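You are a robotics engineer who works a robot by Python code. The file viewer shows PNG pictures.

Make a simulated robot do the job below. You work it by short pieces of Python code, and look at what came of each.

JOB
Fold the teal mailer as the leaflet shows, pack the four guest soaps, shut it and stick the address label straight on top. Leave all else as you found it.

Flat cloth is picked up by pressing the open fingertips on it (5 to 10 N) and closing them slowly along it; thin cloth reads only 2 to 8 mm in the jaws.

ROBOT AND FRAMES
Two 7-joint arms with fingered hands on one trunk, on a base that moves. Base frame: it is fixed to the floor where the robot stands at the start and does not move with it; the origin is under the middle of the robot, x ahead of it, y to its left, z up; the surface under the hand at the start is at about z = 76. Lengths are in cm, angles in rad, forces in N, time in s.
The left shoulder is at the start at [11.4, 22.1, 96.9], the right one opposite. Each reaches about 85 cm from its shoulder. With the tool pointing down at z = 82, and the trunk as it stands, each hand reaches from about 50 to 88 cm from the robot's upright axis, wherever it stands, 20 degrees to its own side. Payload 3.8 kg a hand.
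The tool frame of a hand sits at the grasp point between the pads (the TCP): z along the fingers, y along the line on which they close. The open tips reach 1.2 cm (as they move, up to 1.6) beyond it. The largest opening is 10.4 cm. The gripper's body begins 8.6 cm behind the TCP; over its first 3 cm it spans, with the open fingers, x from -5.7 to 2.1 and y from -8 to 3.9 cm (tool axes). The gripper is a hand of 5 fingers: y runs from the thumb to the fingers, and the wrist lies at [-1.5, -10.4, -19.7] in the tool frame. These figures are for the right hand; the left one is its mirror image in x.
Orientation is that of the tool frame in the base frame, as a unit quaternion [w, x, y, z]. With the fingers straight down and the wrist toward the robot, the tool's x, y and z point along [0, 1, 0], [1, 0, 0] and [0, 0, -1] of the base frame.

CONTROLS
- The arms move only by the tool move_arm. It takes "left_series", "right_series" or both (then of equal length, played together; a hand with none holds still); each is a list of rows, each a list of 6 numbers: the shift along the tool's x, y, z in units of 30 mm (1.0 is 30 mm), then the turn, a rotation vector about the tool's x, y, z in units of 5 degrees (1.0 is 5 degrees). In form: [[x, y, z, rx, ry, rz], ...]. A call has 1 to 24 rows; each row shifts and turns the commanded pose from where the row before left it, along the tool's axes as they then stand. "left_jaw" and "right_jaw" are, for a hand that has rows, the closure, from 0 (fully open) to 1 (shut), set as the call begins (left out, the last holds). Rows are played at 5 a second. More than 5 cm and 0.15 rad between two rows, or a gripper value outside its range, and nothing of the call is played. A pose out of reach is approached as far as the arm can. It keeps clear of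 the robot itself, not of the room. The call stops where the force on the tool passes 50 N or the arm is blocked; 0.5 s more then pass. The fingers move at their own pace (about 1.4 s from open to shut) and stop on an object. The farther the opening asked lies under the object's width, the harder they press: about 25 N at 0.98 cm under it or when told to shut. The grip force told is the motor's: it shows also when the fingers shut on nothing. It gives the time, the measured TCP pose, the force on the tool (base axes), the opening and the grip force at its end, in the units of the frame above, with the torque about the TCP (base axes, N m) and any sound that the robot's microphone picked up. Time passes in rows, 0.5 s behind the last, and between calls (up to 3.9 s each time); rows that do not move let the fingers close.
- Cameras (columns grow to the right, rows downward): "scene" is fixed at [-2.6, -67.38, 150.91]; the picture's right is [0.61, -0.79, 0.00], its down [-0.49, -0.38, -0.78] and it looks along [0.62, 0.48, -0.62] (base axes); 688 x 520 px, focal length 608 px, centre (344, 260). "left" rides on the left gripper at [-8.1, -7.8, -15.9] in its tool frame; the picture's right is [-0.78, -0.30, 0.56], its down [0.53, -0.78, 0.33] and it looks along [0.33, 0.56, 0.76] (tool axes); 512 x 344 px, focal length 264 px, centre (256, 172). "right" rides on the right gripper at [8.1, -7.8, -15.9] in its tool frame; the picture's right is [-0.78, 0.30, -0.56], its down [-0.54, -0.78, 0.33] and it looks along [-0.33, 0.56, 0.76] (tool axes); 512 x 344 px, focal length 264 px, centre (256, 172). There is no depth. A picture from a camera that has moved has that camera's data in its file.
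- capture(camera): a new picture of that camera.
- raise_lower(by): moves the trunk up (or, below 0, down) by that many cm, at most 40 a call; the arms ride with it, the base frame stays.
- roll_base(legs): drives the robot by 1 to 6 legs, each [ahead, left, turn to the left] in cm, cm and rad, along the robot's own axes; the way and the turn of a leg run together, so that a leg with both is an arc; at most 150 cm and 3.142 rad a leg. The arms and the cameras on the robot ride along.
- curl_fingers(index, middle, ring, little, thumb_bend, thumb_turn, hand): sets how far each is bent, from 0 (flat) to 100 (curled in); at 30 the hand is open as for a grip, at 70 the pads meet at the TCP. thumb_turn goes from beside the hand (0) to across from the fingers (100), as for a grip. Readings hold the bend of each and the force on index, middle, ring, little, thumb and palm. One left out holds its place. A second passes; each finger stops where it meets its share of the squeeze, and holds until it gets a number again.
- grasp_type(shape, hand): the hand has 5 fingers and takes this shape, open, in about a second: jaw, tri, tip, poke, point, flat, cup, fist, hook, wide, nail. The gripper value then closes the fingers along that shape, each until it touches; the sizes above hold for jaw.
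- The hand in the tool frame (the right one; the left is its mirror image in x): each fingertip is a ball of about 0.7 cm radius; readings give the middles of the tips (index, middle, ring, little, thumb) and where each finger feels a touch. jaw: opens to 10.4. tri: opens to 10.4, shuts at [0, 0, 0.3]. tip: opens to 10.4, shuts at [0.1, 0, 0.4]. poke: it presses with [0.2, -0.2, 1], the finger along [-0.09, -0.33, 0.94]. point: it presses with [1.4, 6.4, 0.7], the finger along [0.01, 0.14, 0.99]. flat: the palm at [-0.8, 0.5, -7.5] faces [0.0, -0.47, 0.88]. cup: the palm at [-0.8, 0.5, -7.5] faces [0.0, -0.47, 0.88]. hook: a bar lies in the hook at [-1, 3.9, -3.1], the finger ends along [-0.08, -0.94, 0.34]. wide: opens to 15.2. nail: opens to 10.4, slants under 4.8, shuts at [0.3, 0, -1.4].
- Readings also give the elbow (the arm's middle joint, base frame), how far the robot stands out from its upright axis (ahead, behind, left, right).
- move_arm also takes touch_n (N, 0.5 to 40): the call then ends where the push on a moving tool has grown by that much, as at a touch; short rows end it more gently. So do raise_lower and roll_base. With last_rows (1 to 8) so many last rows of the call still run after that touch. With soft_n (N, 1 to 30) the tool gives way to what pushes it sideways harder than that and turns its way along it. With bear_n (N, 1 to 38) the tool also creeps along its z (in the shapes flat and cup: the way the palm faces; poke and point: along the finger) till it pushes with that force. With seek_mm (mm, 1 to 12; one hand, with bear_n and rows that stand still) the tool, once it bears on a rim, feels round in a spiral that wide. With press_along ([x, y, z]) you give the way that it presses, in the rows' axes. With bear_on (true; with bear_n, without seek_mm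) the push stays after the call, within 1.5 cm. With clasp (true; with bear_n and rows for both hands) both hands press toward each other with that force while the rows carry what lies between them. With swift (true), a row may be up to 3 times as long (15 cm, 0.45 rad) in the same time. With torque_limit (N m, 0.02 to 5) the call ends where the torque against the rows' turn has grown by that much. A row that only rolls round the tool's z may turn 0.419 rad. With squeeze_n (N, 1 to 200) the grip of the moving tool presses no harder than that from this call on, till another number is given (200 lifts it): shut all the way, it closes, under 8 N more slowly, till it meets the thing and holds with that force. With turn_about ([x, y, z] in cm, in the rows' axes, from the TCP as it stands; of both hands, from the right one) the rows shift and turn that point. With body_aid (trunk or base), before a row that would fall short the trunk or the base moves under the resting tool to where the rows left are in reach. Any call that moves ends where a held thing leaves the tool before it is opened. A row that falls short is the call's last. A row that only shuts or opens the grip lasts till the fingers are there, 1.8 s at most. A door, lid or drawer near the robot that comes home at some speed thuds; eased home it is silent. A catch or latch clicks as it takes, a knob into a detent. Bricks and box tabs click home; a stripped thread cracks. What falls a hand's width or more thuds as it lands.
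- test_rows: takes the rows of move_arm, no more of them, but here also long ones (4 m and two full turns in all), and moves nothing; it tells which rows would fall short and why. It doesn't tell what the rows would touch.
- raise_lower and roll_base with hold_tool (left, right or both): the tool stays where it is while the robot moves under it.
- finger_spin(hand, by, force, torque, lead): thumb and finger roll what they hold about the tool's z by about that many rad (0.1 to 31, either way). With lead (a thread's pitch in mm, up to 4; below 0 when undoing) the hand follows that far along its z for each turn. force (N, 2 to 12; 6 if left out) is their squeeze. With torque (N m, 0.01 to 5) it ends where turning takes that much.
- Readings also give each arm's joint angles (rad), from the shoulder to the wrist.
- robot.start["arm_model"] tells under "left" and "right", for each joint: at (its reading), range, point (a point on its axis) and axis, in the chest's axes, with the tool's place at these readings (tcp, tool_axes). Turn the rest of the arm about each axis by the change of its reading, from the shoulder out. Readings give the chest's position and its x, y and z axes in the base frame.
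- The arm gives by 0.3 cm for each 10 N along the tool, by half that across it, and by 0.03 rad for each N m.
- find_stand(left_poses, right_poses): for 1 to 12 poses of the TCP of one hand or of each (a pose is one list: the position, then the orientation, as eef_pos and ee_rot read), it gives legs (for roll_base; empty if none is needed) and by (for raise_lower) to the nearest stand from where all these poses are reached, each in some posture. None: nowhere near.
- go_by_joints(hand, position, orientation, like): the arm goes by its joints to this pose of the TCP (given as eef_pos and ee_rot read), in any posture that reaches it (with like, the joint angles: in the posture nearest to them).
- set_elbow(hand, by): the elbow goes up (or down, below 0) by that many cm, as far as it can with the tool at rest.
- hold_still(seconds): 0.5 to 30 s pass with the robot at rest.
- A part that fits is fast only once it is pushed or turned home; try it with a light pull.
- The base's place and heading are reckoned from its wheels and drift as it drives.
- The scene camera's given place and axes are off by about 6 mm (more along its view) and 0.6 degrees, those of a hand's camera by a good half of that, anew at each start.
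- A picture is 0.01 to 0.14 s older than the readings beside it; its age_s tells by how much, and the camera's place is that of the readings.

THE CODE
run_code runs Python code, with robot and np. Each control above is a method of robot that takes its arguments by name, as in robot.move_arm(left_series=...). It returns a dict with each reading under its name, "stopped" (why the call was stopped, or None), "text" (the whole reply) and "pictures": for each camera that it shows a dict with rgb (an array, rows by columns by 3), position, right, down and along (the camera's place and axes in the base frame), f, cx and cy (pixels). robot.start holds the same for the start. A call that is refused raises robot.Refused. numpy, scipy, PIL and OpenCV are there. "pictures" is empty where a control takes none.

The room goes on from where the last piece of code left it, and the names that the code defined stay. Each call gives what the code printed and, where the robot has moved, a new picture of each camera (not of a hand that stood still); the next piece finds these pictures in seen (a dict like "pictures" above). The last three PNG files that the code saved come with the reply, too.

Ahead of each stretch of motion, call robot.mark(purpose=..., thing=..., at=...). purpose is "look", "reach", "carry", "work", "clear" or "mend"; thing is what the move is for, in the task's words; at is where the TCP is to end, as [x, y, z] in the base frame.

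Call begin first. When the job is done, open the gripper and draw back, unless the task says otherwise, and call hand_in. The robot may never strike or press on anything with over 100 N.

Request:
begin()

```text
The code runs in /workdir/runs/start0.
t: 0.0
left_eef_pos: [44.06, 13.26, 103.46]
left_ee_rot: [0.0, 0.708, 0.707, 0.0]
left_ft_force: [0.0, 0.8, -0.3]
left_torque: [0.03, 0.01, 0.01]
left_finger_gap: 10.38
left_gripper_force: 0.1
left_shape: jaw
left_bend: [30.0, 30.0, 30.0, 30.0, 30.0, 97.0]
left_finger forces: [0.0, 0.0, 0.1, 0.0, 0.0, 0.1]
left_fingertips: [[-0.56, 5.86, 0.27], [1.06, 5.91, 0.43], [2.87, 6.03, 0.0], [4.31, 5.7, -1.91], [0.08, -5.92, 0.22]]
left_joint angles: [2.222, 0.819, -0.929, 2.136, 1.545, -2.011, 1.23]
left_elbow: [31.98, 41.99, 104.65]
right_eef_pos: [42.83, -22.26, 105.6]
right_ee_rot: [0.0, 0.707, 0.707, 0.0]
right_ft_force: [-0.4, -0.3, 0.4]
right_torque: [-0.04, -0.02, -0.03]
right_finger_gap: 10.37
right_gripper_force: 0.1
right_shape: jaw
right_bend: [30.0, 30.0, 30.0, 30.0, 30.0, 97.0]
right_finger forces: [0.0, 0.1, 0.0, 0.1, 0.0, 0.0]
right_fingertips: [[0.57, 5.85, 0.4], [-1.14, 5.9, 0.4], [-2.84, 5.98, -0.06], [-4.32, 5.66, -1.87], [0.05, -5.91, 0.19]]
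right_joint angles: [2.204, 1.084, -0.815, 2.129, 1.634, -2.011, 0.991]
right_elbow: [26.15, -46.85, 102.93]
trunk travel left (down, up): [-7.5, 38.1]
robot x, y, heading: [0.07, 0.06, -0.001]
stands out: [51.7, 31.6, 49.2, 54.6]
chest position: [7.79, 0.08, 98.45]
chest axes: [[0.9295, 0.0, -0.3689], [0.0, 1.0, 0.0], [0.3689, 0.0, 0.9295]]
at 0 s; pictures: scene, right, left
```

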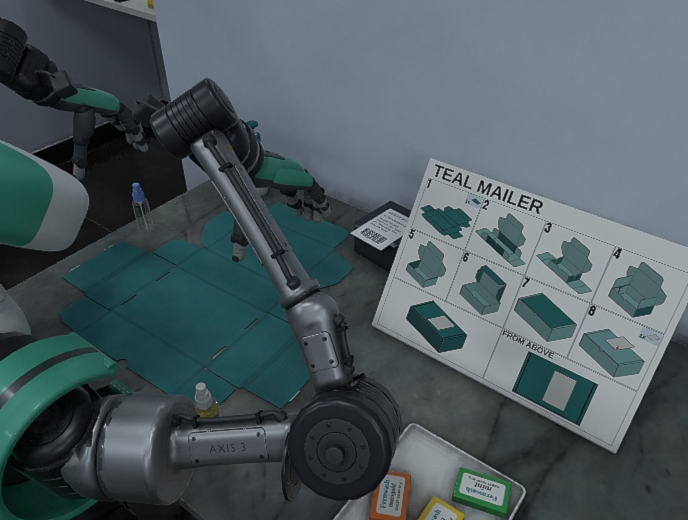

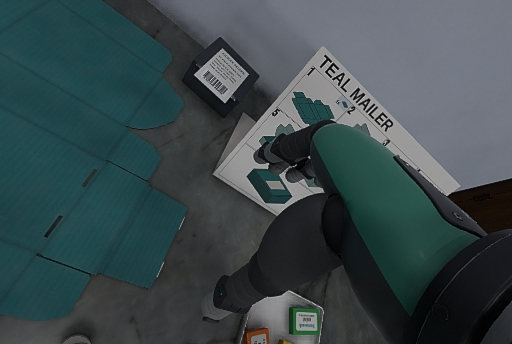

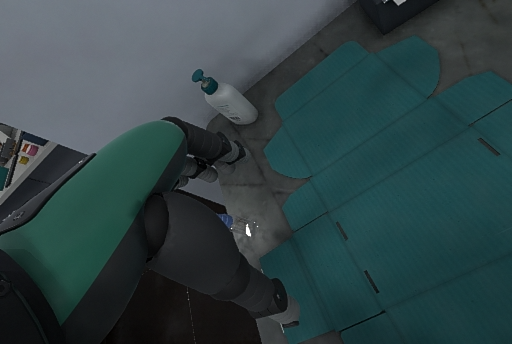

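```python
from PIL import Image
import cv2
S=robot.start
print(S.keys())
P=S['pictures']
for k,v in P.items():
    print(k,{a:b for a,b in v.items() if a!='rgb'})
def crop(img,x0,y0,x1,y1,s,name,gain=1.0):
    a=img[y0:y1,x0:x1]
    a=cv2.resize(a,None,fx=s,fy=s,interpolation=cv2.INTER_CUBIC)
    a=np.clip(a.astype(float)*gain,0,255).astype(np.uint8)
    Image.fromarray(a).save(name)
crop(P['scene']['rgb'],360,140,688,470,4,'leaf.png',1.4)
crop(P['scene']['rgb'],40,160,430,450,3,'box.png',1.8)
crop(P['right']['rgb'],0,0,512,344,2.5,'r.png',1.8)
print(S['arm_model'])
```

```text
dict_keys(['stopped', 'text', 't', 'left_eef_pos', 'left_ee_rot', 'left_ft_force', 'left_torque', 'left_finger_gap', 'left_gripper_force', 'left_shape', 'left_bend', 'left_finger forces', 'left_fingertips', 'left_joint angles', 'left_elbow', 'right_eef_pos', 'right_ee_rot', 'right_ft_force', 'right_torque', 'right_finger_gap', 'right_gripper_force', 'right_shape', 'right_bend', 'right_finger forces', 'right_fingertips', 'right_joint angles', 'right_elbow', 'trunk travel left (down, up)', 'robot x, y, heading', 'stands out', 'chest position', 'chest axes', 'pictures', 'arm_model'])
scene {'position': array([ -2.6 , -67.38, 150.91]), 'right': array([ 0.6099, -0.7925,  0.    ]), 'down': array([-0.4925, -0.379 , -0.7835]), 'along': array([ 0.6209,  0.4778, -0.6214]), 'f': 607.9, 'cx': 344.0, 'cy': 260.0, 'age_s': 0.07}
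right {'position': array([ 34.99, -14.21, 121.4 ]), 'right': array([ 0.2947, -0.7767,  0.5567]), 'down': array([-0.777 , -0.5338, -0.3335]), 'along': array([ 0.5562, -0.3343, -0.7609]), 'f': 264.1, 'cx': 256.0, 'cy': 172.0, 'age_s': 0.025}
left {'position': array([ 36.38,   5.1 , 119.18]), 'right': array([-0.297 , -0.7758, -0.5567]), 'down': array([-0.7763,  0.5356, -0.3323]), 'along': array([ 0.556 ,  0.3335, -0.7614]), 'f': 264.1, 'cx': 256.0, 'cy': 172.0, 'age_s': 0.035}
{'left': {'at': [2.22198, 0.81856, -0.92886, 2.13663, 1.54409, -2.0101, 1.23098], 'range': [[-1.15192, 2.96706], [-0.40143, 2.56563], [-2.56563, 2.56563], [0.03491, 2.51327], [-2.86234, 2.86234], [-2.00713, 2.00713], [-3.00197, 3.00197]], 'point': [[3.96, 15.21, 0.02], [3.96, 22.11, 0.02], [8.72, 28.51, 3.64], [20.13, 41.82, 14.57], [19.49, 33.82, 21.95], [14.91, 14.78, 32.64], [19.61, 14.79, 29.77]], 'axis': [[0.0, -1.0, 0.0], [-0.6064, 0.0, 0.7951], [-0.5433, -0.7302, -0.4143], [0.8333, -0.4091, -0.3717], [0.2052, 0.8534, -0.4792], [-0.4909, -0.3338, -0.8047], [-0.8536, -0.0006, 0.5209]], 'slides': [False, False, False, False, False, False, False], 'tcp': [31.89, 13.29, 18.15], 'tool_axes': [[-0.0008, 1.0, -0.0002], [0.9297, 0.0008, 0.3682], [0.3682, 0.0001, -0.9297]]}, 'right': {'at': [2.20418, 1.08402, -0.81472, 2.12948, 1.63293, -2.0101, 0.99065], 'range': [[-1.15192, 2.96706], [-0.40143, 2.56563], [-2.56563, 2.56563], [0.03491, 2.51327], [-2.86234, 2.86234], [-2.00713, 2.00713], [-3.00197, 3.00197]], 'point': [[3.96, -15.21, 0.02], [3.96, -22.11, 0.02], [7.26, -29.85, 2.44], [15.3, -46.91, 10.87], [15.32, -40.65, 19.79], [12.98, -23.76, 34.17], [17.68, -23.76, 31.31]], 'axis': [[0.0, -1.0, 0.0], [0.5921, 0.0, -0.8059], [0.377, -0.8838, 0.277], [-0.9194, -0.3209, 0.2273], [-0.1049, 0.7572, 0.6448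], [0.4353, -0.548, 0.7143], [0.8539, -0.0001, -0.5205]], 'slides': [False, False, False, False, False, False, False], 'tcp': [29.96, -22.26, 19.69], 'tool_axes': [[-0.0001, 1.0, -0.0003], [0.9295, 0.0002, 0.3687], [0.3687, -0.0003, -0.9295]]}}
at 0 s; pictures: leaf.png, box.png, r.png
```

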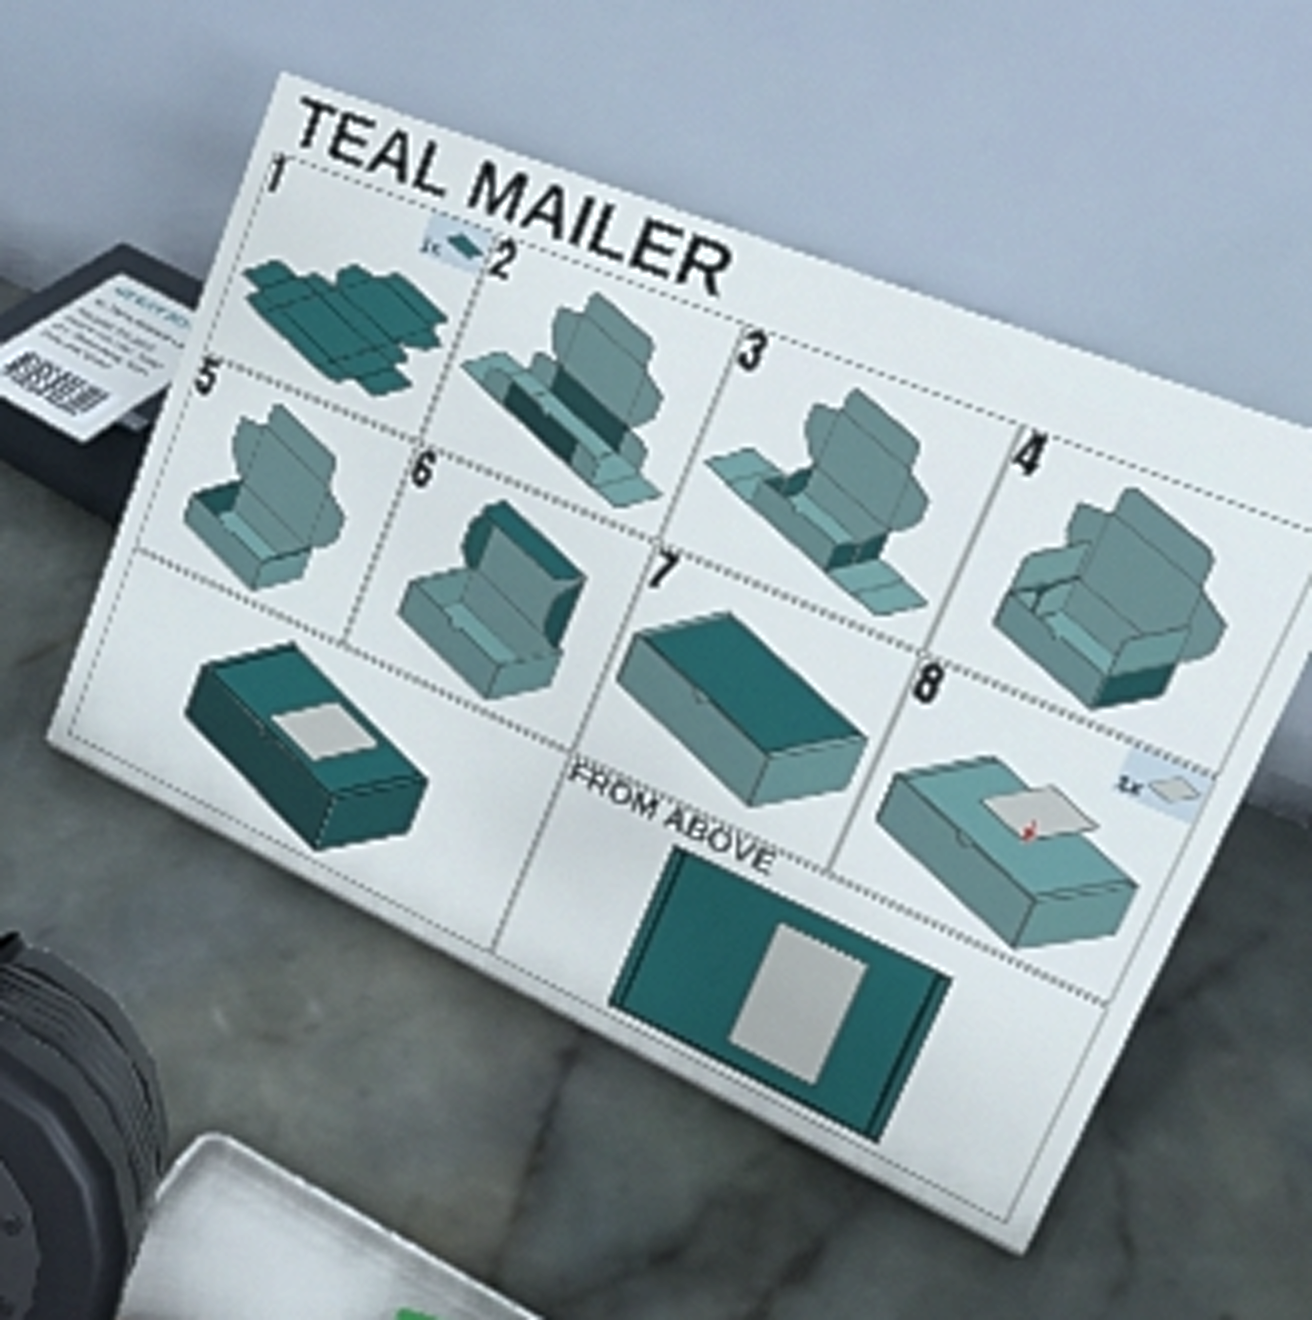

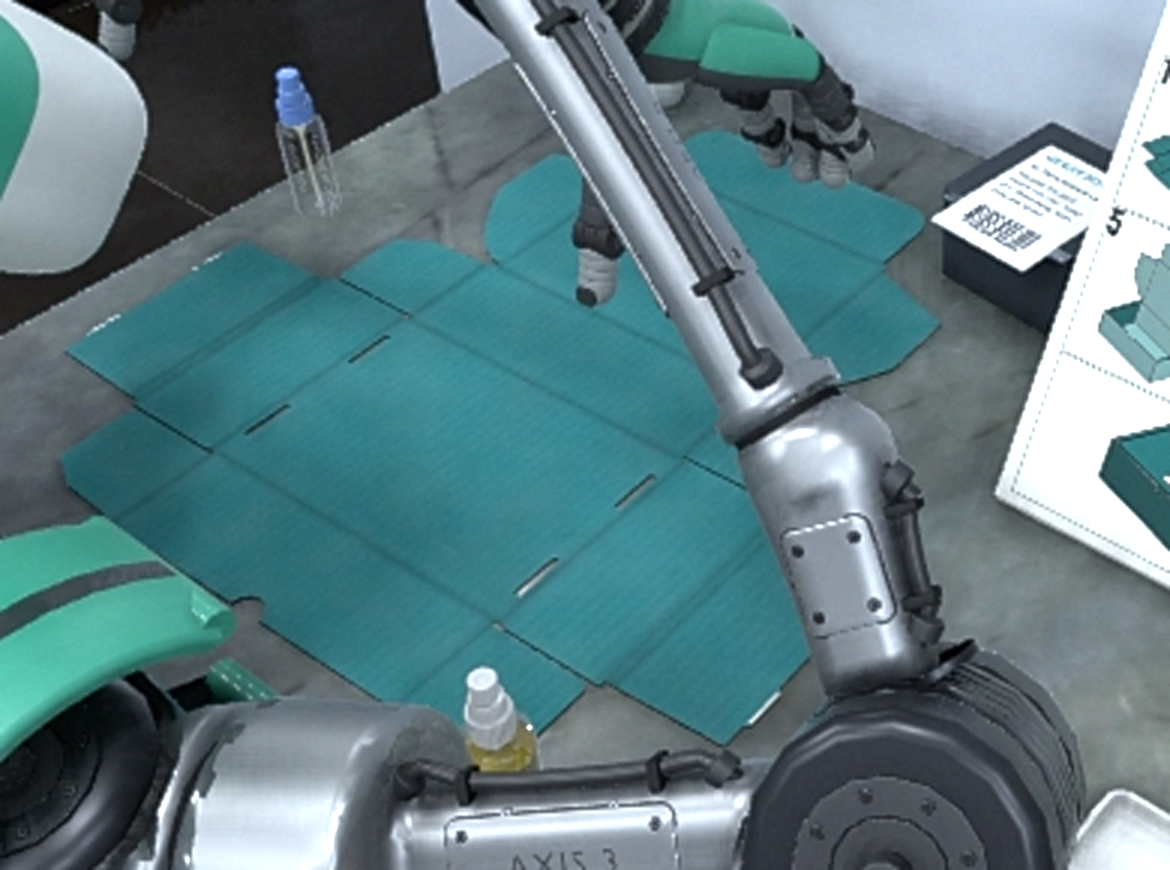

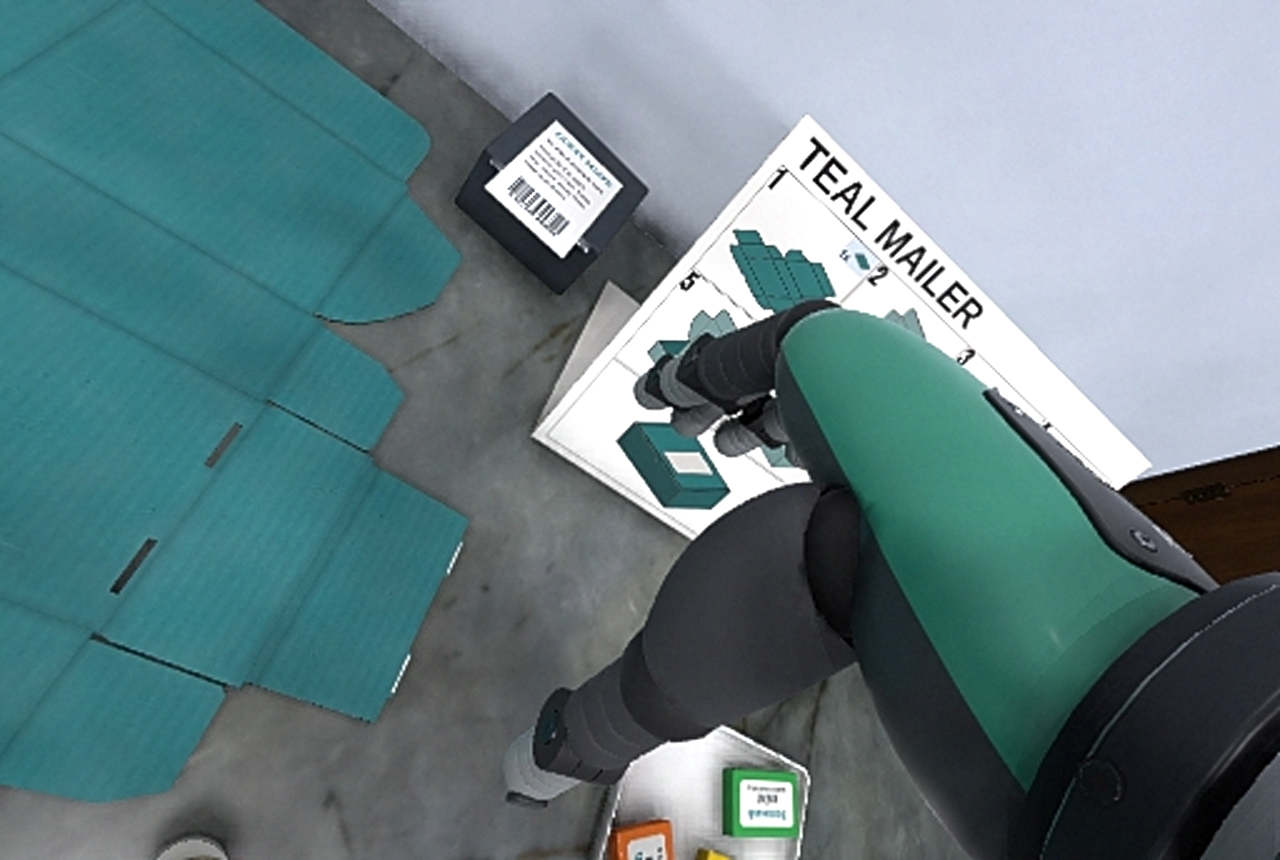

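```python
def ray(c,u,v):
    d=c['along']+c['right']*(u-c['cx'])/c['f']+c['down']*(v-c['cy'])/c['f']
    return d/np.linalg.norm(d)
def onz(c,u,v,z):
    d=ray(c,u,v); return c['position']+d*(z-c['position'][2])/d[2]
def proj(c,p):
    p=np.asarray(p,float)-c['position']
    a=p@c['along']
    return np.stack([c['cx']+c['f']*(p@c['right'])/a,c['cy']+c['f']*(p@c['down'])/a],-1)
def ortho(c,z,x0,x1,y0,y1,s=12,gain=1.8,grid=5):
    # image up = +x, left = +y
    xs=np.arange(x1,x0,-1/s); ys=np.arange(y1,y0,-1/s)
    X,Y=np.meshgrid(xs,ys,indexing='ij')
    pts=np.stack([X,Y,np.full_like(X,z)],-1)
    uv=proj(c,pts).astype(np.float32)
    a=cv2.remap(c['rgb'],uv[...,0],uv[...,1],cv2.INTER_CUBIC)
    a[((pts-c['position'])@c['along'])<0]=0
    a=np.clip(a.astype(float)*gain,0,255).astype(np.uint8).copy()
    if grid:
        for x in np.arange(np.ceil(x0/grid)*grid,x1,grid):
            r=int(round((x1-x)*s)); 
            cv2.putText(a,'%g'%x,(0,r),0,0.45,(255,255,0),1)
            for y in np.arange(np.ceil(y0/grid)*grid,y1,grid):
                cc=int(round((y1-y)*s)); cv2.drawMarker(a,(cc,r),(255,255,0),cv2.MARKER_CROSS,5,1)
        for y in np.arange(np.ceil(y0/grid)*grid,y1,grid):
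            cc=int(round((y1-y)*s)); cv2.putText(a,'%g'%y,(cc-8,12),0,0.45,(255,255,0),1)
    return a
def save(a,n): Image.fromarray(a).save(n)
src=np.float32([[360+280/4,140+72/4],[360+1312/4+40,140+425/4+13.7],[360+1025/4,140+1252/4],[360+48/4,140+740/4]])
# top right corner of the leaflet: intersection of top edge and right edge
def inter(a,b,c,d):
    a,b,c,d=[np.append(np.array(q,float),1) for q in (a,b,c,d)]
    p=np.cross(np.cross(a,b),np.cross(c,d)); return p[:2]/p[2]
tr=inter((280,72),(1312,425),(1025,1252),(1312,640))
src[1]=[360+tr[0]/4,140+tr[1]/4]
H=cv2.getPerspectiveTransform(src,np.float32([[0,0],[1500,0],[1500,1100],[0,1100]]))
w=cv2.warpPerspective(P['scene']['rgb'],H,(1500,1100),flags=cv2.INTER_LANCZOS4)
save(np.clip(w*1.4,0,255).astype(np.uint8),'leaf.png')
save(ortho(P['scene'],76,15,85,-65,45),'o1.png')
a=ortho(P['left'],76,15,85,-20,45);b=ortho(P['right'],76,15,85,-65,15)
save(np.hstack([a,b]),'o2.png')
```

```text
at 0 s; pictures: leaf.png, o1.png, o2.png
```

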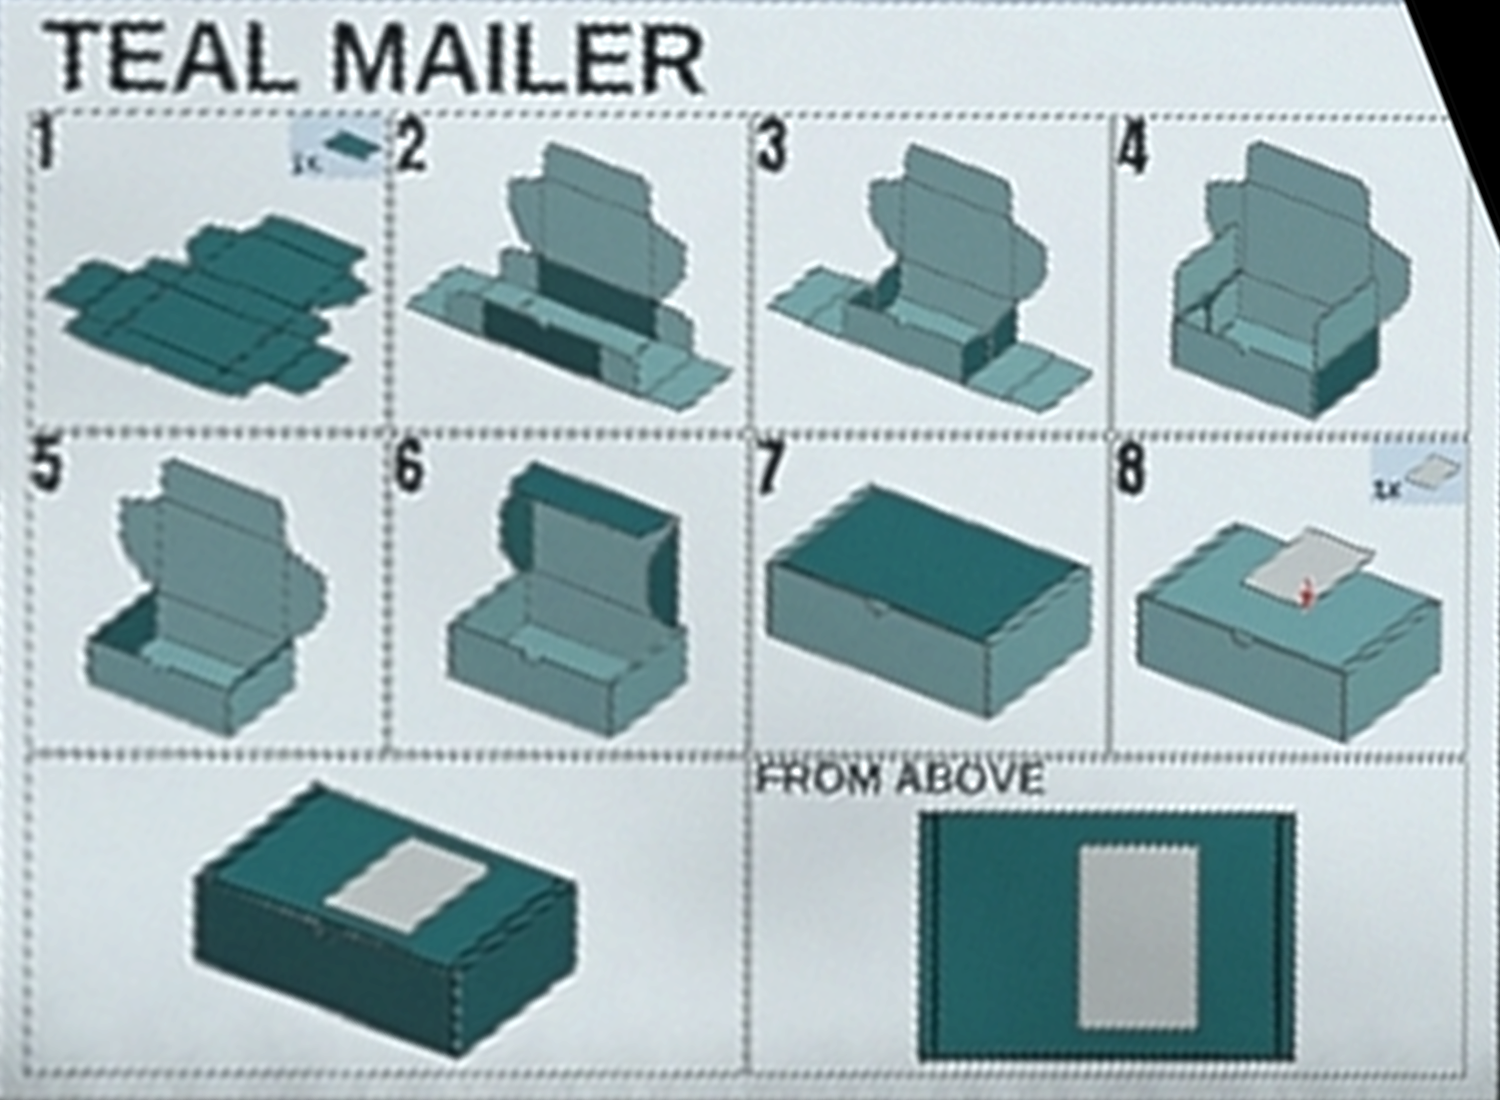

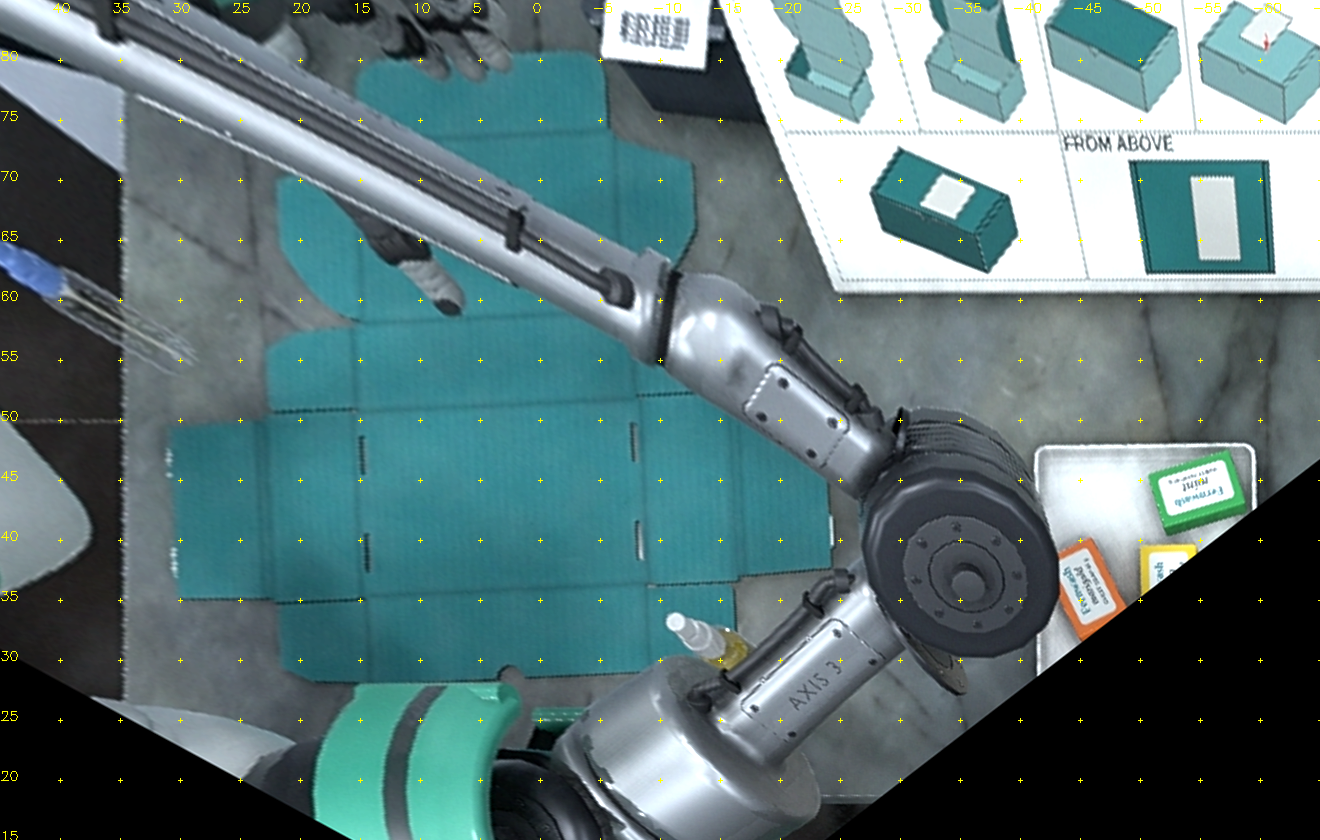

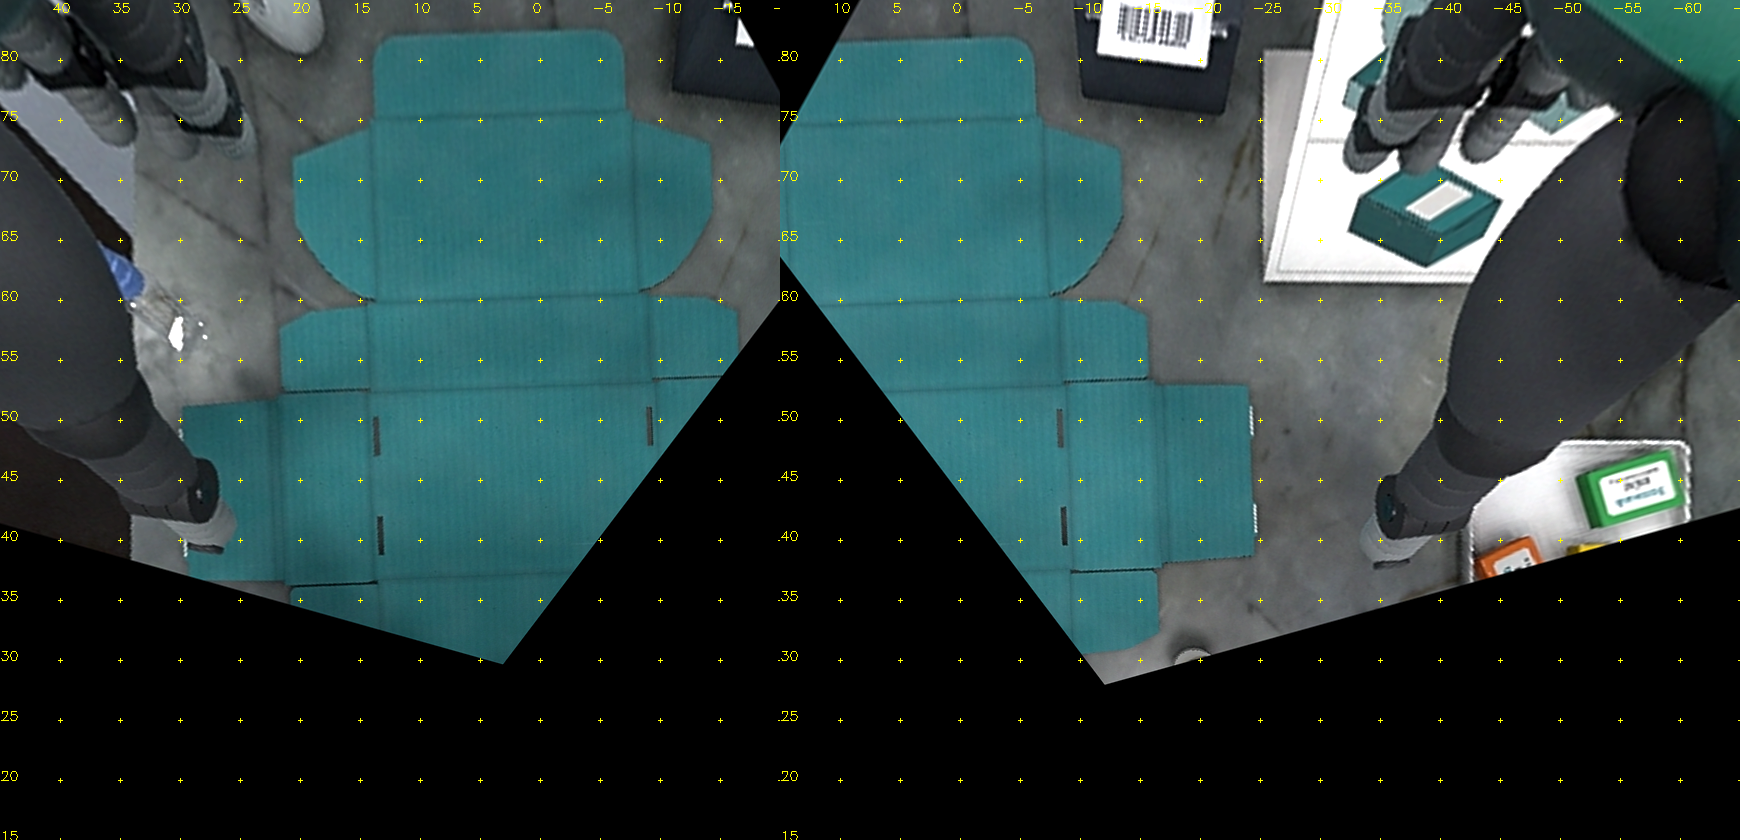

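```python
def avgcap(cam,n=6):
    L=[robot.capture(camera=cam)['pictures'][cam] for i in range(n)]
    c=dict(L[-1]); c['rgb']=np.mean([l['rgb'].astype(float) for l in L],0).round().astype(np.uint8); return c
r=robot.capture(camera='scene'); print(r['text'])
A0={k:avgcap(k) for k in ['scene','left','right']}
def zoom(c,x0,y0,x1,y1,s,name=None,gain=1.8,tick=10,gamma=1.0):
    img=c['rgb'] if isinstance(c,dict) else c
    M=np.float32([[s,0,-(x0)*s],[0,s,-(y0)*s]])
    a=cv2.warpAffine(img,M,(int((x1-x0)*s),int((y1-y0)*s)),flags=cv2.INTER_CUBIC)
    a=np.clip(255*(a/255.)**gamma*gain,0,255).astype(np.uint8).copy()
    if tick:
        for x in range(int(np.ceil(x0/tick)*tick),int(x1),tick):
            cv2.line(a,(int((x-x0)*s),0),(int((x-x0)*s),6),(255,255,0)); 
            if x%(2*tick)==0: cv2.putText(a,str(x),(int((x-x0)*s)-10,18),0,0.4,(255,255,0))
        for y in range(int(np.ceil(y0/tick)*tick),int(y1),tick):
            cv2.line(a,(0,int((y-y0)*s)),(6,int((y-y0)*s)),(255,255,0))
            if y%(2*tick)==0: cv2.putText(a,str(y),(8,int((y-y0)*s)+4),0,0.4,(255,255,0))
    if name: save(a,name)
    return a
zoom(A0['scene'],50,170,370,430,5,'a.png',2.0)
zoom(A0['left'],170,0,512,344,4,'b.png',2.0)
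zoom(A0['right'],0,0,340,344,4,'c.png',2.0)
```

```text
taken
at 0 s; pictures: a.png, b.png, c.png
```

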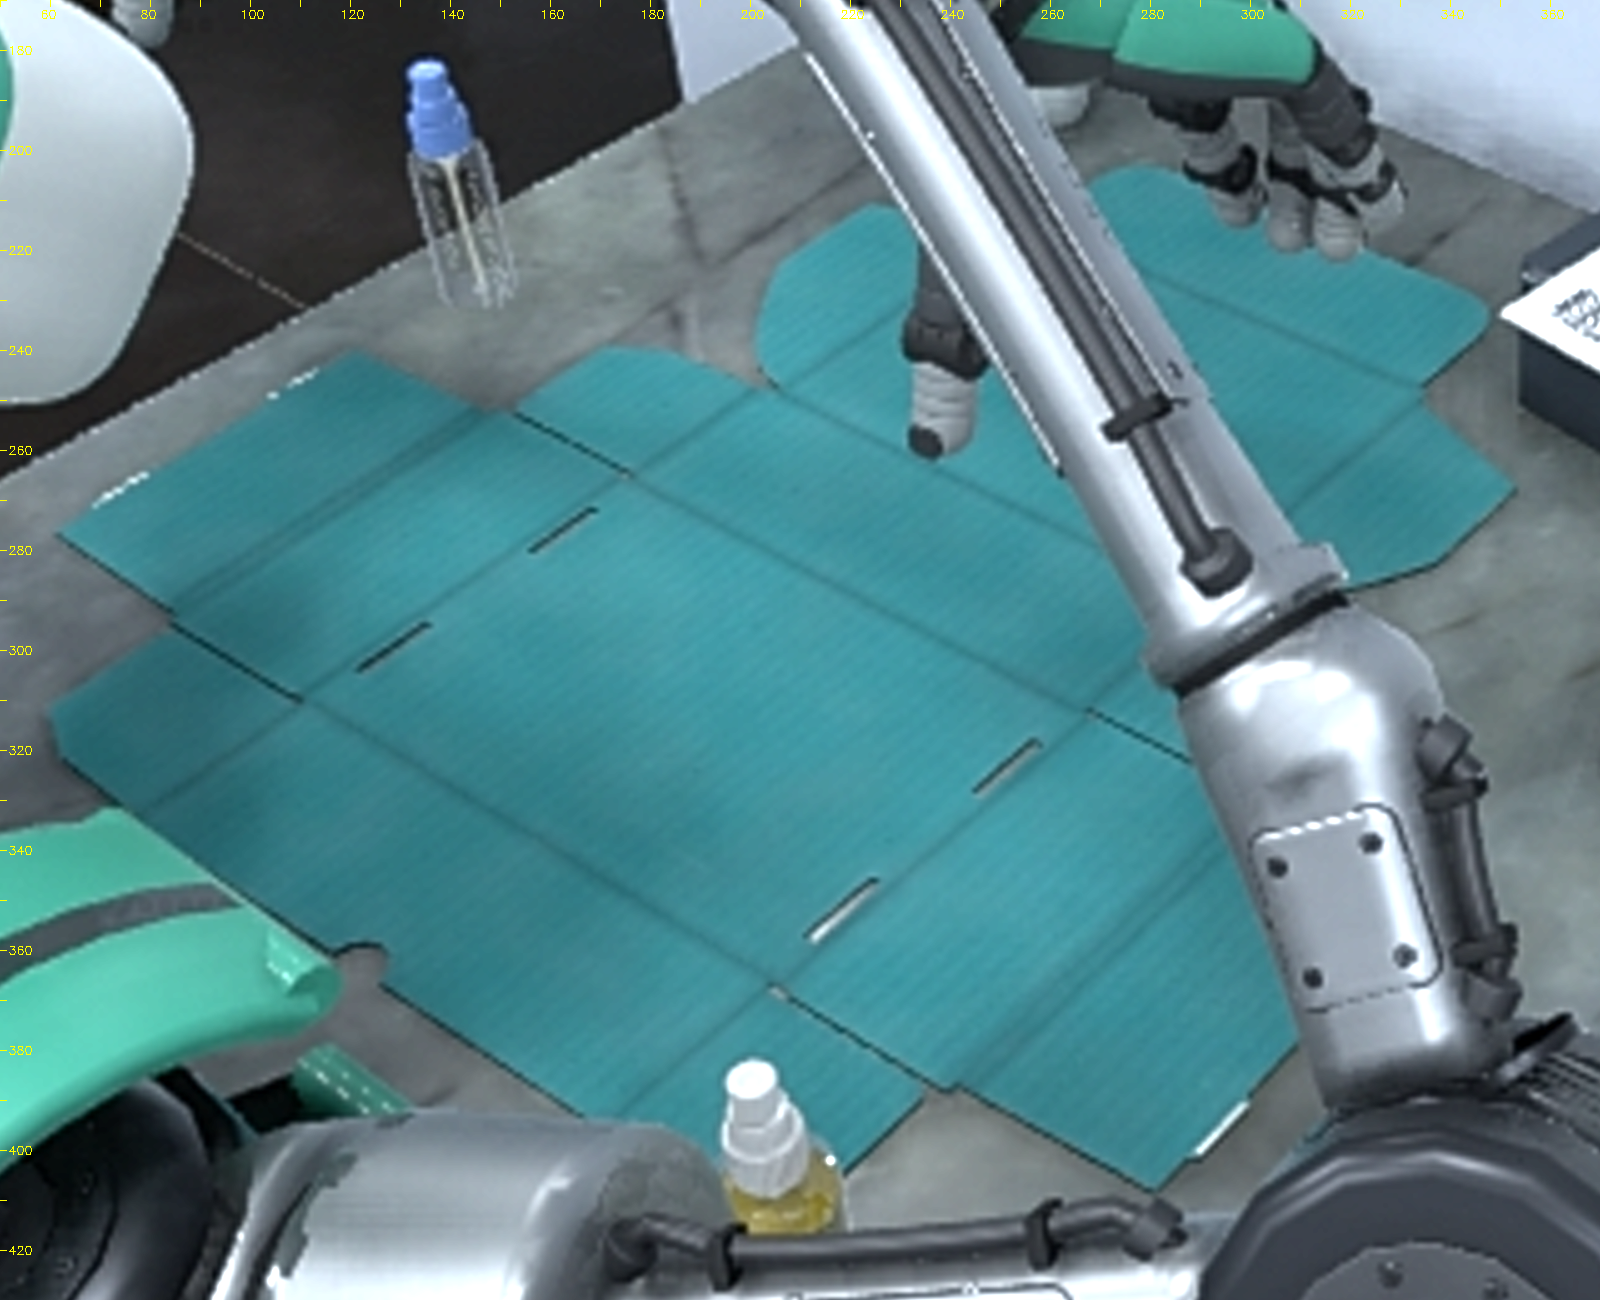

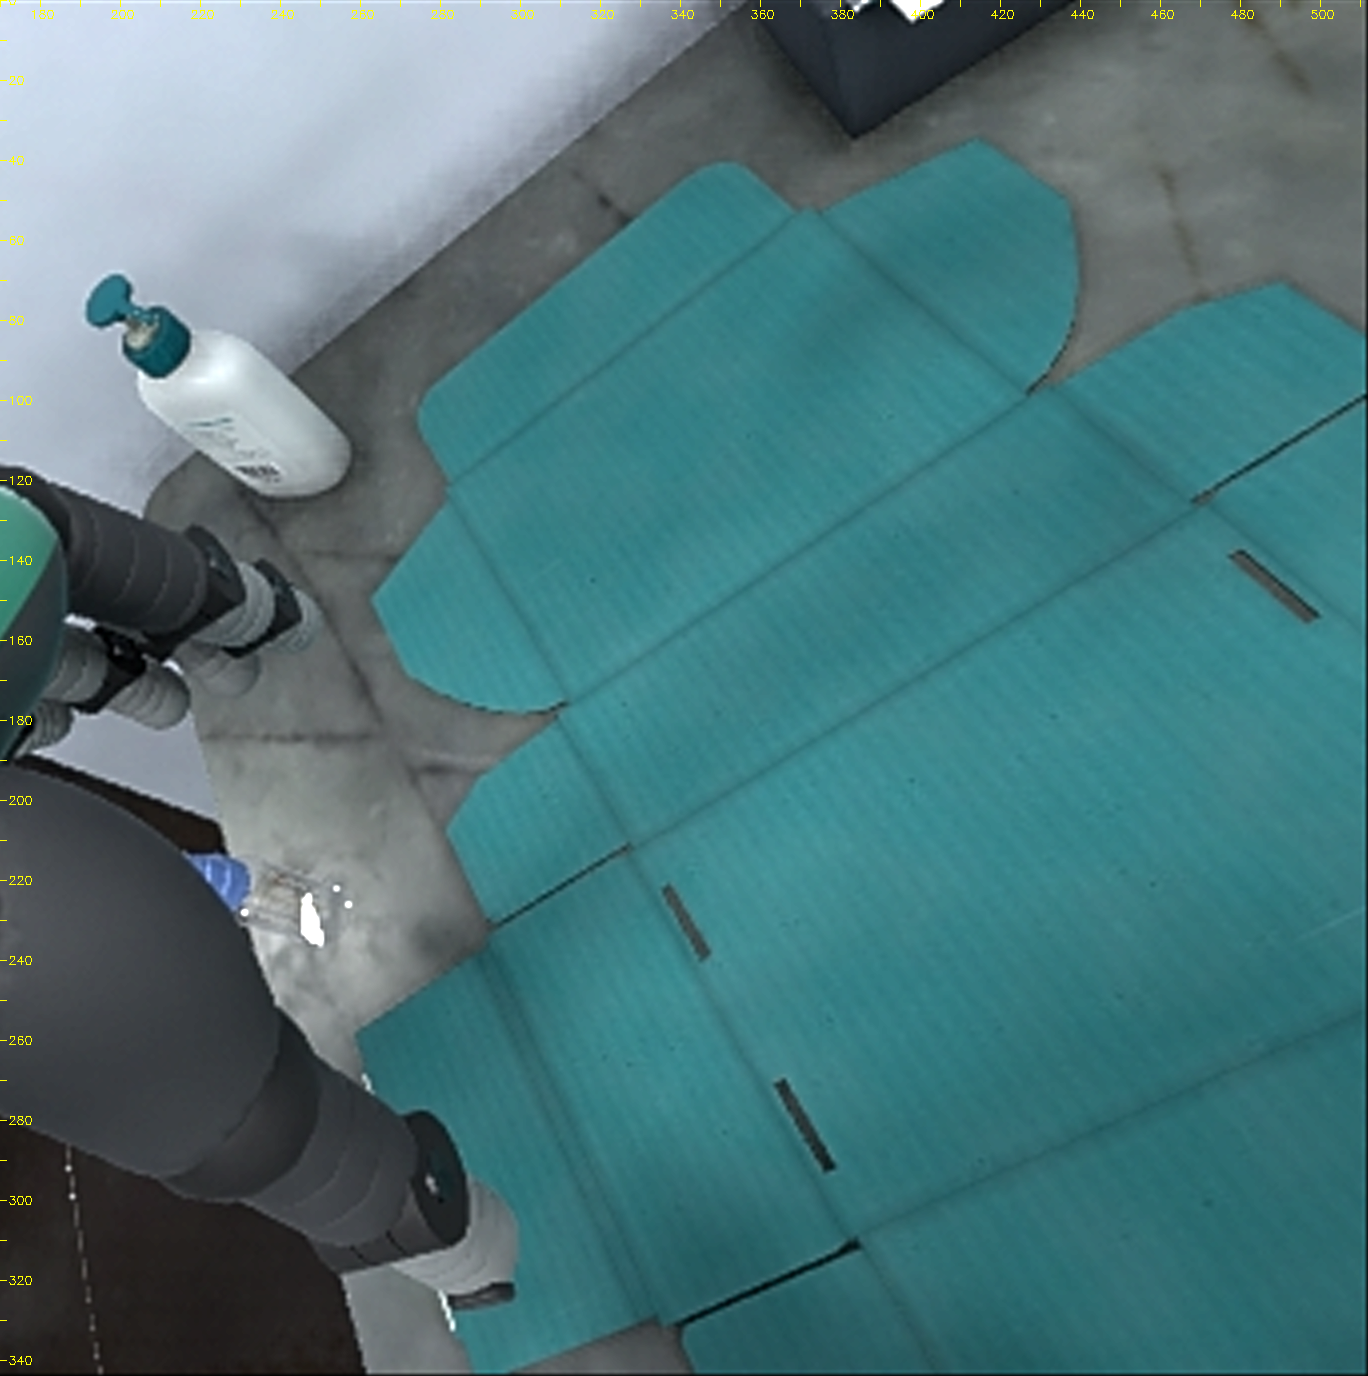

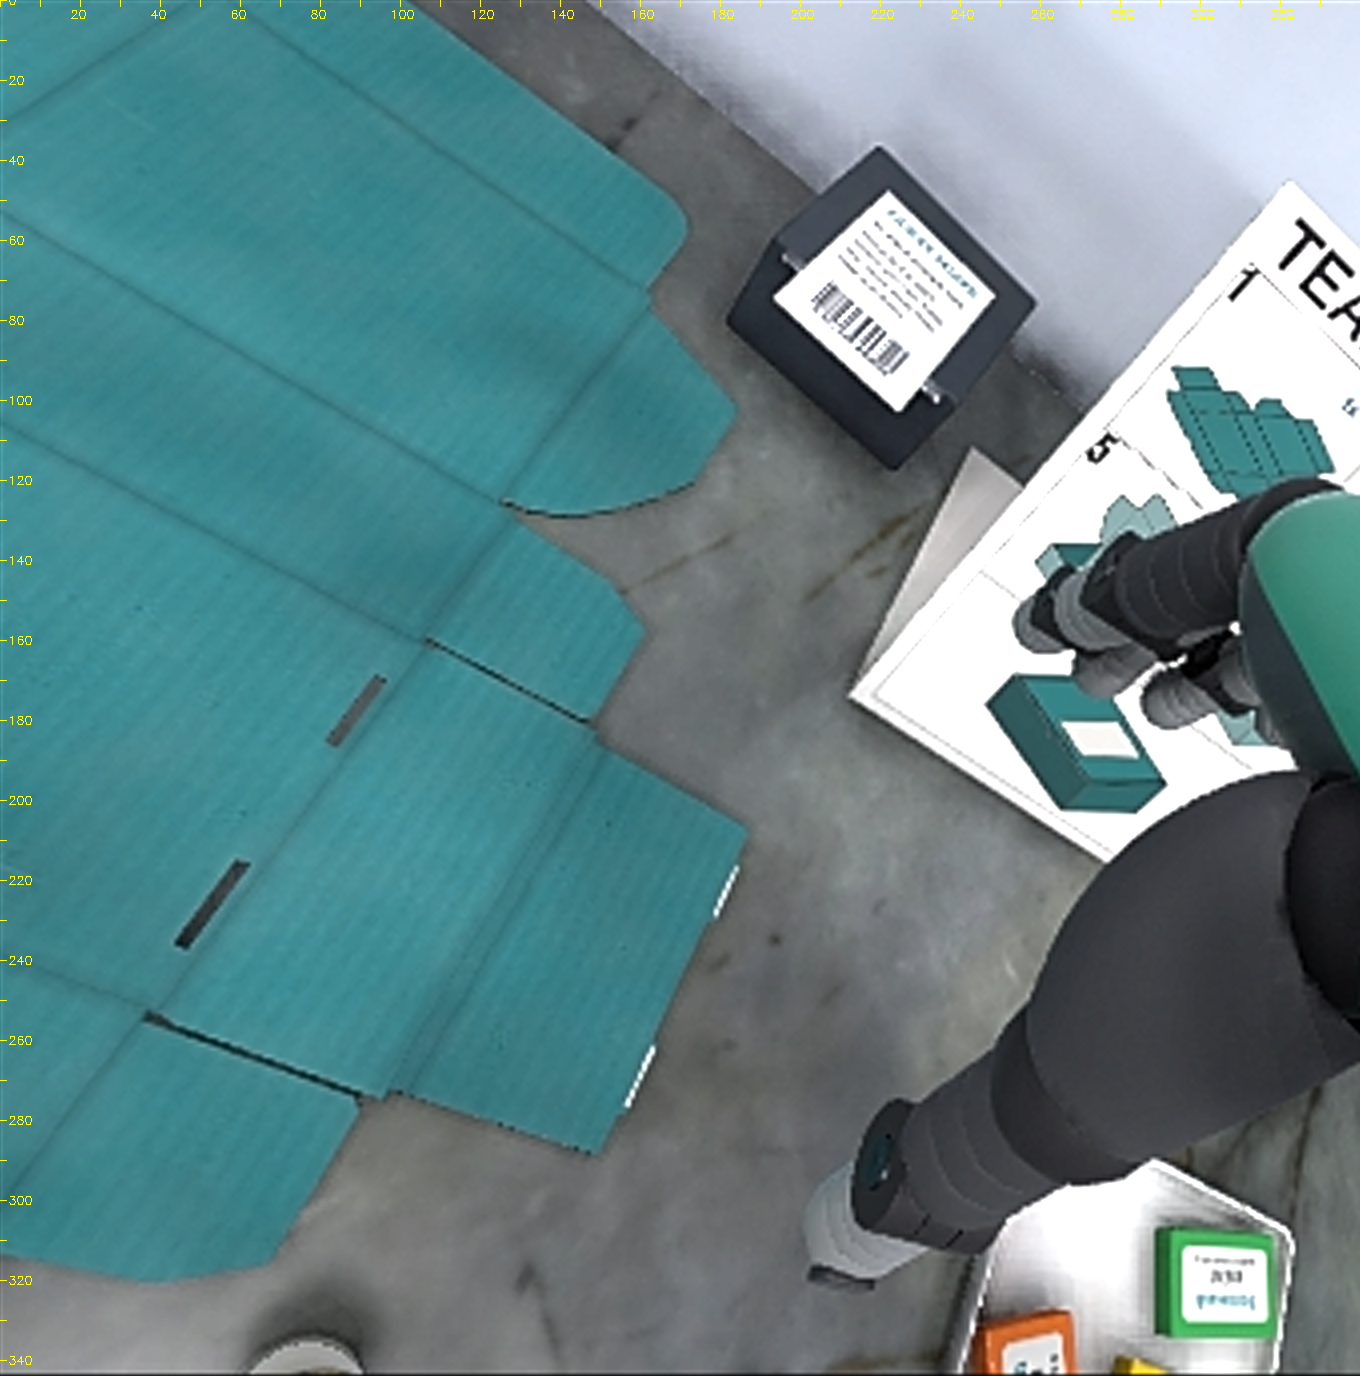

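```python
from scipy.spatial.transform import Rotation as Rot
from scipy.optimize import least_squares
np.set_printoptions(precision=2,suppress=True,linewidth=150)
sc=lambda x,y:(50+x/5,170+y/5); lf=lambda x,y:(170+x/4,y/4); rt=lambda x,y:(x/4,y/4)
OB={'sLB':dict(scene=sc(562,530),left=lf(686,922)),
'sLF':dict(scene=sc(393,647),left=lf(804,1125)),
'sRB':dict(scene=sc(1006,767),left=lf(1275,586),right=rt(356,710)),
'sRF':dict(scene=sc(843,909),right=rt(212,905)),
'bLB':dict(scene=sc(632,477),left=lf(630,848)),
'bLF':dict(scene=sc(303,701),left=lf(858,1243)),
'bRB':dict(scene=sc(1086,709),left=lf(1192,502),right=rt(427,641)),
'bRF':dict(scene=sc(772,986),right=rt(146,1015)),
'iLB':dict(scene=sc(355,350),left=lf(355,1033)),
'iRF':dict(scene=sc(1157,1187),right=rt(598,1155)),
'tRF':dict(scene=sc(1222,1128),right=rt(640,1077)),
'wR1':dict(scene=sc(1516,487),left=lf(978,138),right=rt(738,408)),
'wR2':dict(scene=sc(1437,563),left=lf(1067,200),right=rt(694,483)),
'lidR':dict(scene=sc(1422,390),left=lf(812,210),right=rt(648,297)),
'hL':dict(scene=sc(778,388),left=lf(567,704)),
'hR':dict(left=lf(1028,393),right=rt(501,501)),
'eLB':dict(scene=sc(605,348),left=lf(446,830)),
'eRB':dict(left=lf(1283,283),right=rt(646,630)),
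'eRF':dict(scene=sc(924,1095),right=rt(360,1100)),
'oRF':dict(scene=sc(946,1090),right=rt(383,1099)),
'oLF':dict(scene=sc(170,622),left=lf(676,1322)),
'eLB0':dict(scene=sc(514,413),left=lf(492,926)),
'disp':dict(left=lf(855,137),right=rt(727,320)),
}
def adj(c,e):
    R=np.stack([c['right'],c['down'],c['along']],1)
    R2=R@Rot.from_rotvec(e[3:]).as_matrix()
    d=dict(c); d['position']=c['position']+R@e[:3]; d['right'],d['down'],d['along']=R2.T; return d
cams=['scene','left','right']; names=list(OB)
X0=np.array([onz(A0[list(OB[n])[-1]],*list(OB[n].values())[-1],76) for n in names])
sig={'scene':[.35,.35,.7,.007,.007,.007],'left':[.2,.2,.3,.004,.004,.004],'right':[.2,.2,.3,.004,.004,.004]}
def res(x,zp=None):
    E=x[:18].reshape(3,6); X=x[18:].reshape(-1,3); C={k:adj(A0[k],E[i]) for i,k in enumerate(cams)}
    r=[]
    for n,p in zip(names,X):
        for k,uv in OB[n].items(): r+=list((proj(C[k],p)-uv)/0.4)
    for i,k in enumerate(cams): r+=list(E[i]/sig[k])
    r+=list((X[:8,2]-X[:8,2].mean())/0.03)
    return np.array(r)
s=least_squares(res,np.r_[np.zeros(18),X0.ravel()],loss='soft_l1')
E=s.x[:18].reshape(3,6); print(E[:,:3],np.degrees(E[:,3:]), s.cost)
for n,p in zip(names,s.x[18:].reshape(-1,3)): print(n,p)
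```

```text
[[ 0.13 -0.05  0.81]
 [-0.03  0.16  0.16]
 [ 0.18  0.03 -0.07]] [[ 0.18  0.57  0.27]
 [-0.09 -0.1   0.01]
 [-0.03  0.14 -0.03]] 16.027967174742017
sLB [48.4  13.82 76.42]
sLF [40.28 13.47 76.43]
sRB [49.23 -8.62 76.43]
sRF [41.12 -8.96 76.42]
bLB [52.19 14.38 76.42]
bLF [36.49 13.71 76.43]
bRB [53.14 -8.86 76.42]
bRF [37.41 -9.5  76.42]
iLB [50.9  29.77 76.36]
iRF [ 38.78 -24.72  76.45]
tRF [ 41.79 -24.81  76.33]
wR1 [ 72.4  -13.54  76.45]
wR2 [ 67.03 -13.81  76.32]
lidR [74.69 -7.03 76.7 ]
hL [59.53 13.95 76.44]
hR [60.33 -7.78 76.44]
eLB [57.32 21.84 76.26]
eRB [ 58.58 -15.76  76.49]
eRF [ 37.47 -16.42  75.97]
oRF [ 37.75 -17.04  76.37]
oLF [36.17 20.7  76.72]
eLB0 [52.32 21.64 75.99]
disp [ 76.91 -10.53  76.44]
at 0 s; pictures: none, as the robot has not moved
```

```python
CE={k:E[i].copy() for i,k in enumerate(cams)}
def cal(c,k): return adj(c,CE[k])
C0={k:cal(A0[k],k) for k in cams}
BX=dict(c=np.array([44.81,2.43,76.42]),th=0.0415)
def Rz(t): return Rot.from_rotvec([0,0,t]).as_matrix()
def orthoB(c,z,x0,x1,y0,y1,s=20,gain=1.8,grid=2,B=None):
    B=B or BX
    xs=np.arange(x1,x0,-1/s); ys=np.arange(y1,y0,-1/s)
    X,Y=np.meshgrid(xs,ys,indexing='ij')
    pts=np.stack([X,Y,np.full_like(X,z)],-1)@Rz(B['th']).T+B['c']
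    uv=proj(c,pts).astype(np.float32)
    a=cv2.remap(c['rgb'],uv[...,0],uv[...,1],cv2.INTER_CUBIC)
    a[((pts-c['position'])@c['along'])<0]=0
    a=np.clip(a.astype(float)*gain,0,255).astype(np.uint8).copy()
    if grid:
        for x in np.arange(np.ceil(x0/grid)*grid,x1,grid):
            r=int(round((x1-x)*s)); cv2.putText(a,'%g'%x,(0,r+4),0,0.45,(255,255,0),1)
            for y in np.arange(np.ceil(y0/grid)*grid,y1,grid):
                cc=int(round((y1-y)*s)); cv2.drawMarker(a,(cc,r),(255,255,0),cv2.MARKER_CROSS,3,1)
        for y in np.arange(np.ceil(y0/grid)*grid,y1,grid):
            cc=int(round((y1-y)*s)); cv2.putText(a,'%g'%y,(cc-8,12),0,0.45,(255,255,0),1)
    return a
save(orthoB(C0['scene'],0,-28,44,-34,34,s=20),'a.png')
save(orthoB(C0['left'],0,-18,44,-14,34,s=24),'b.png')
save(orthoB(C0['right'],0,-18,44,-34,10,s=24),'c.png')
```

```text
at 0 s; pictures: a.png, b.png, c.png
```

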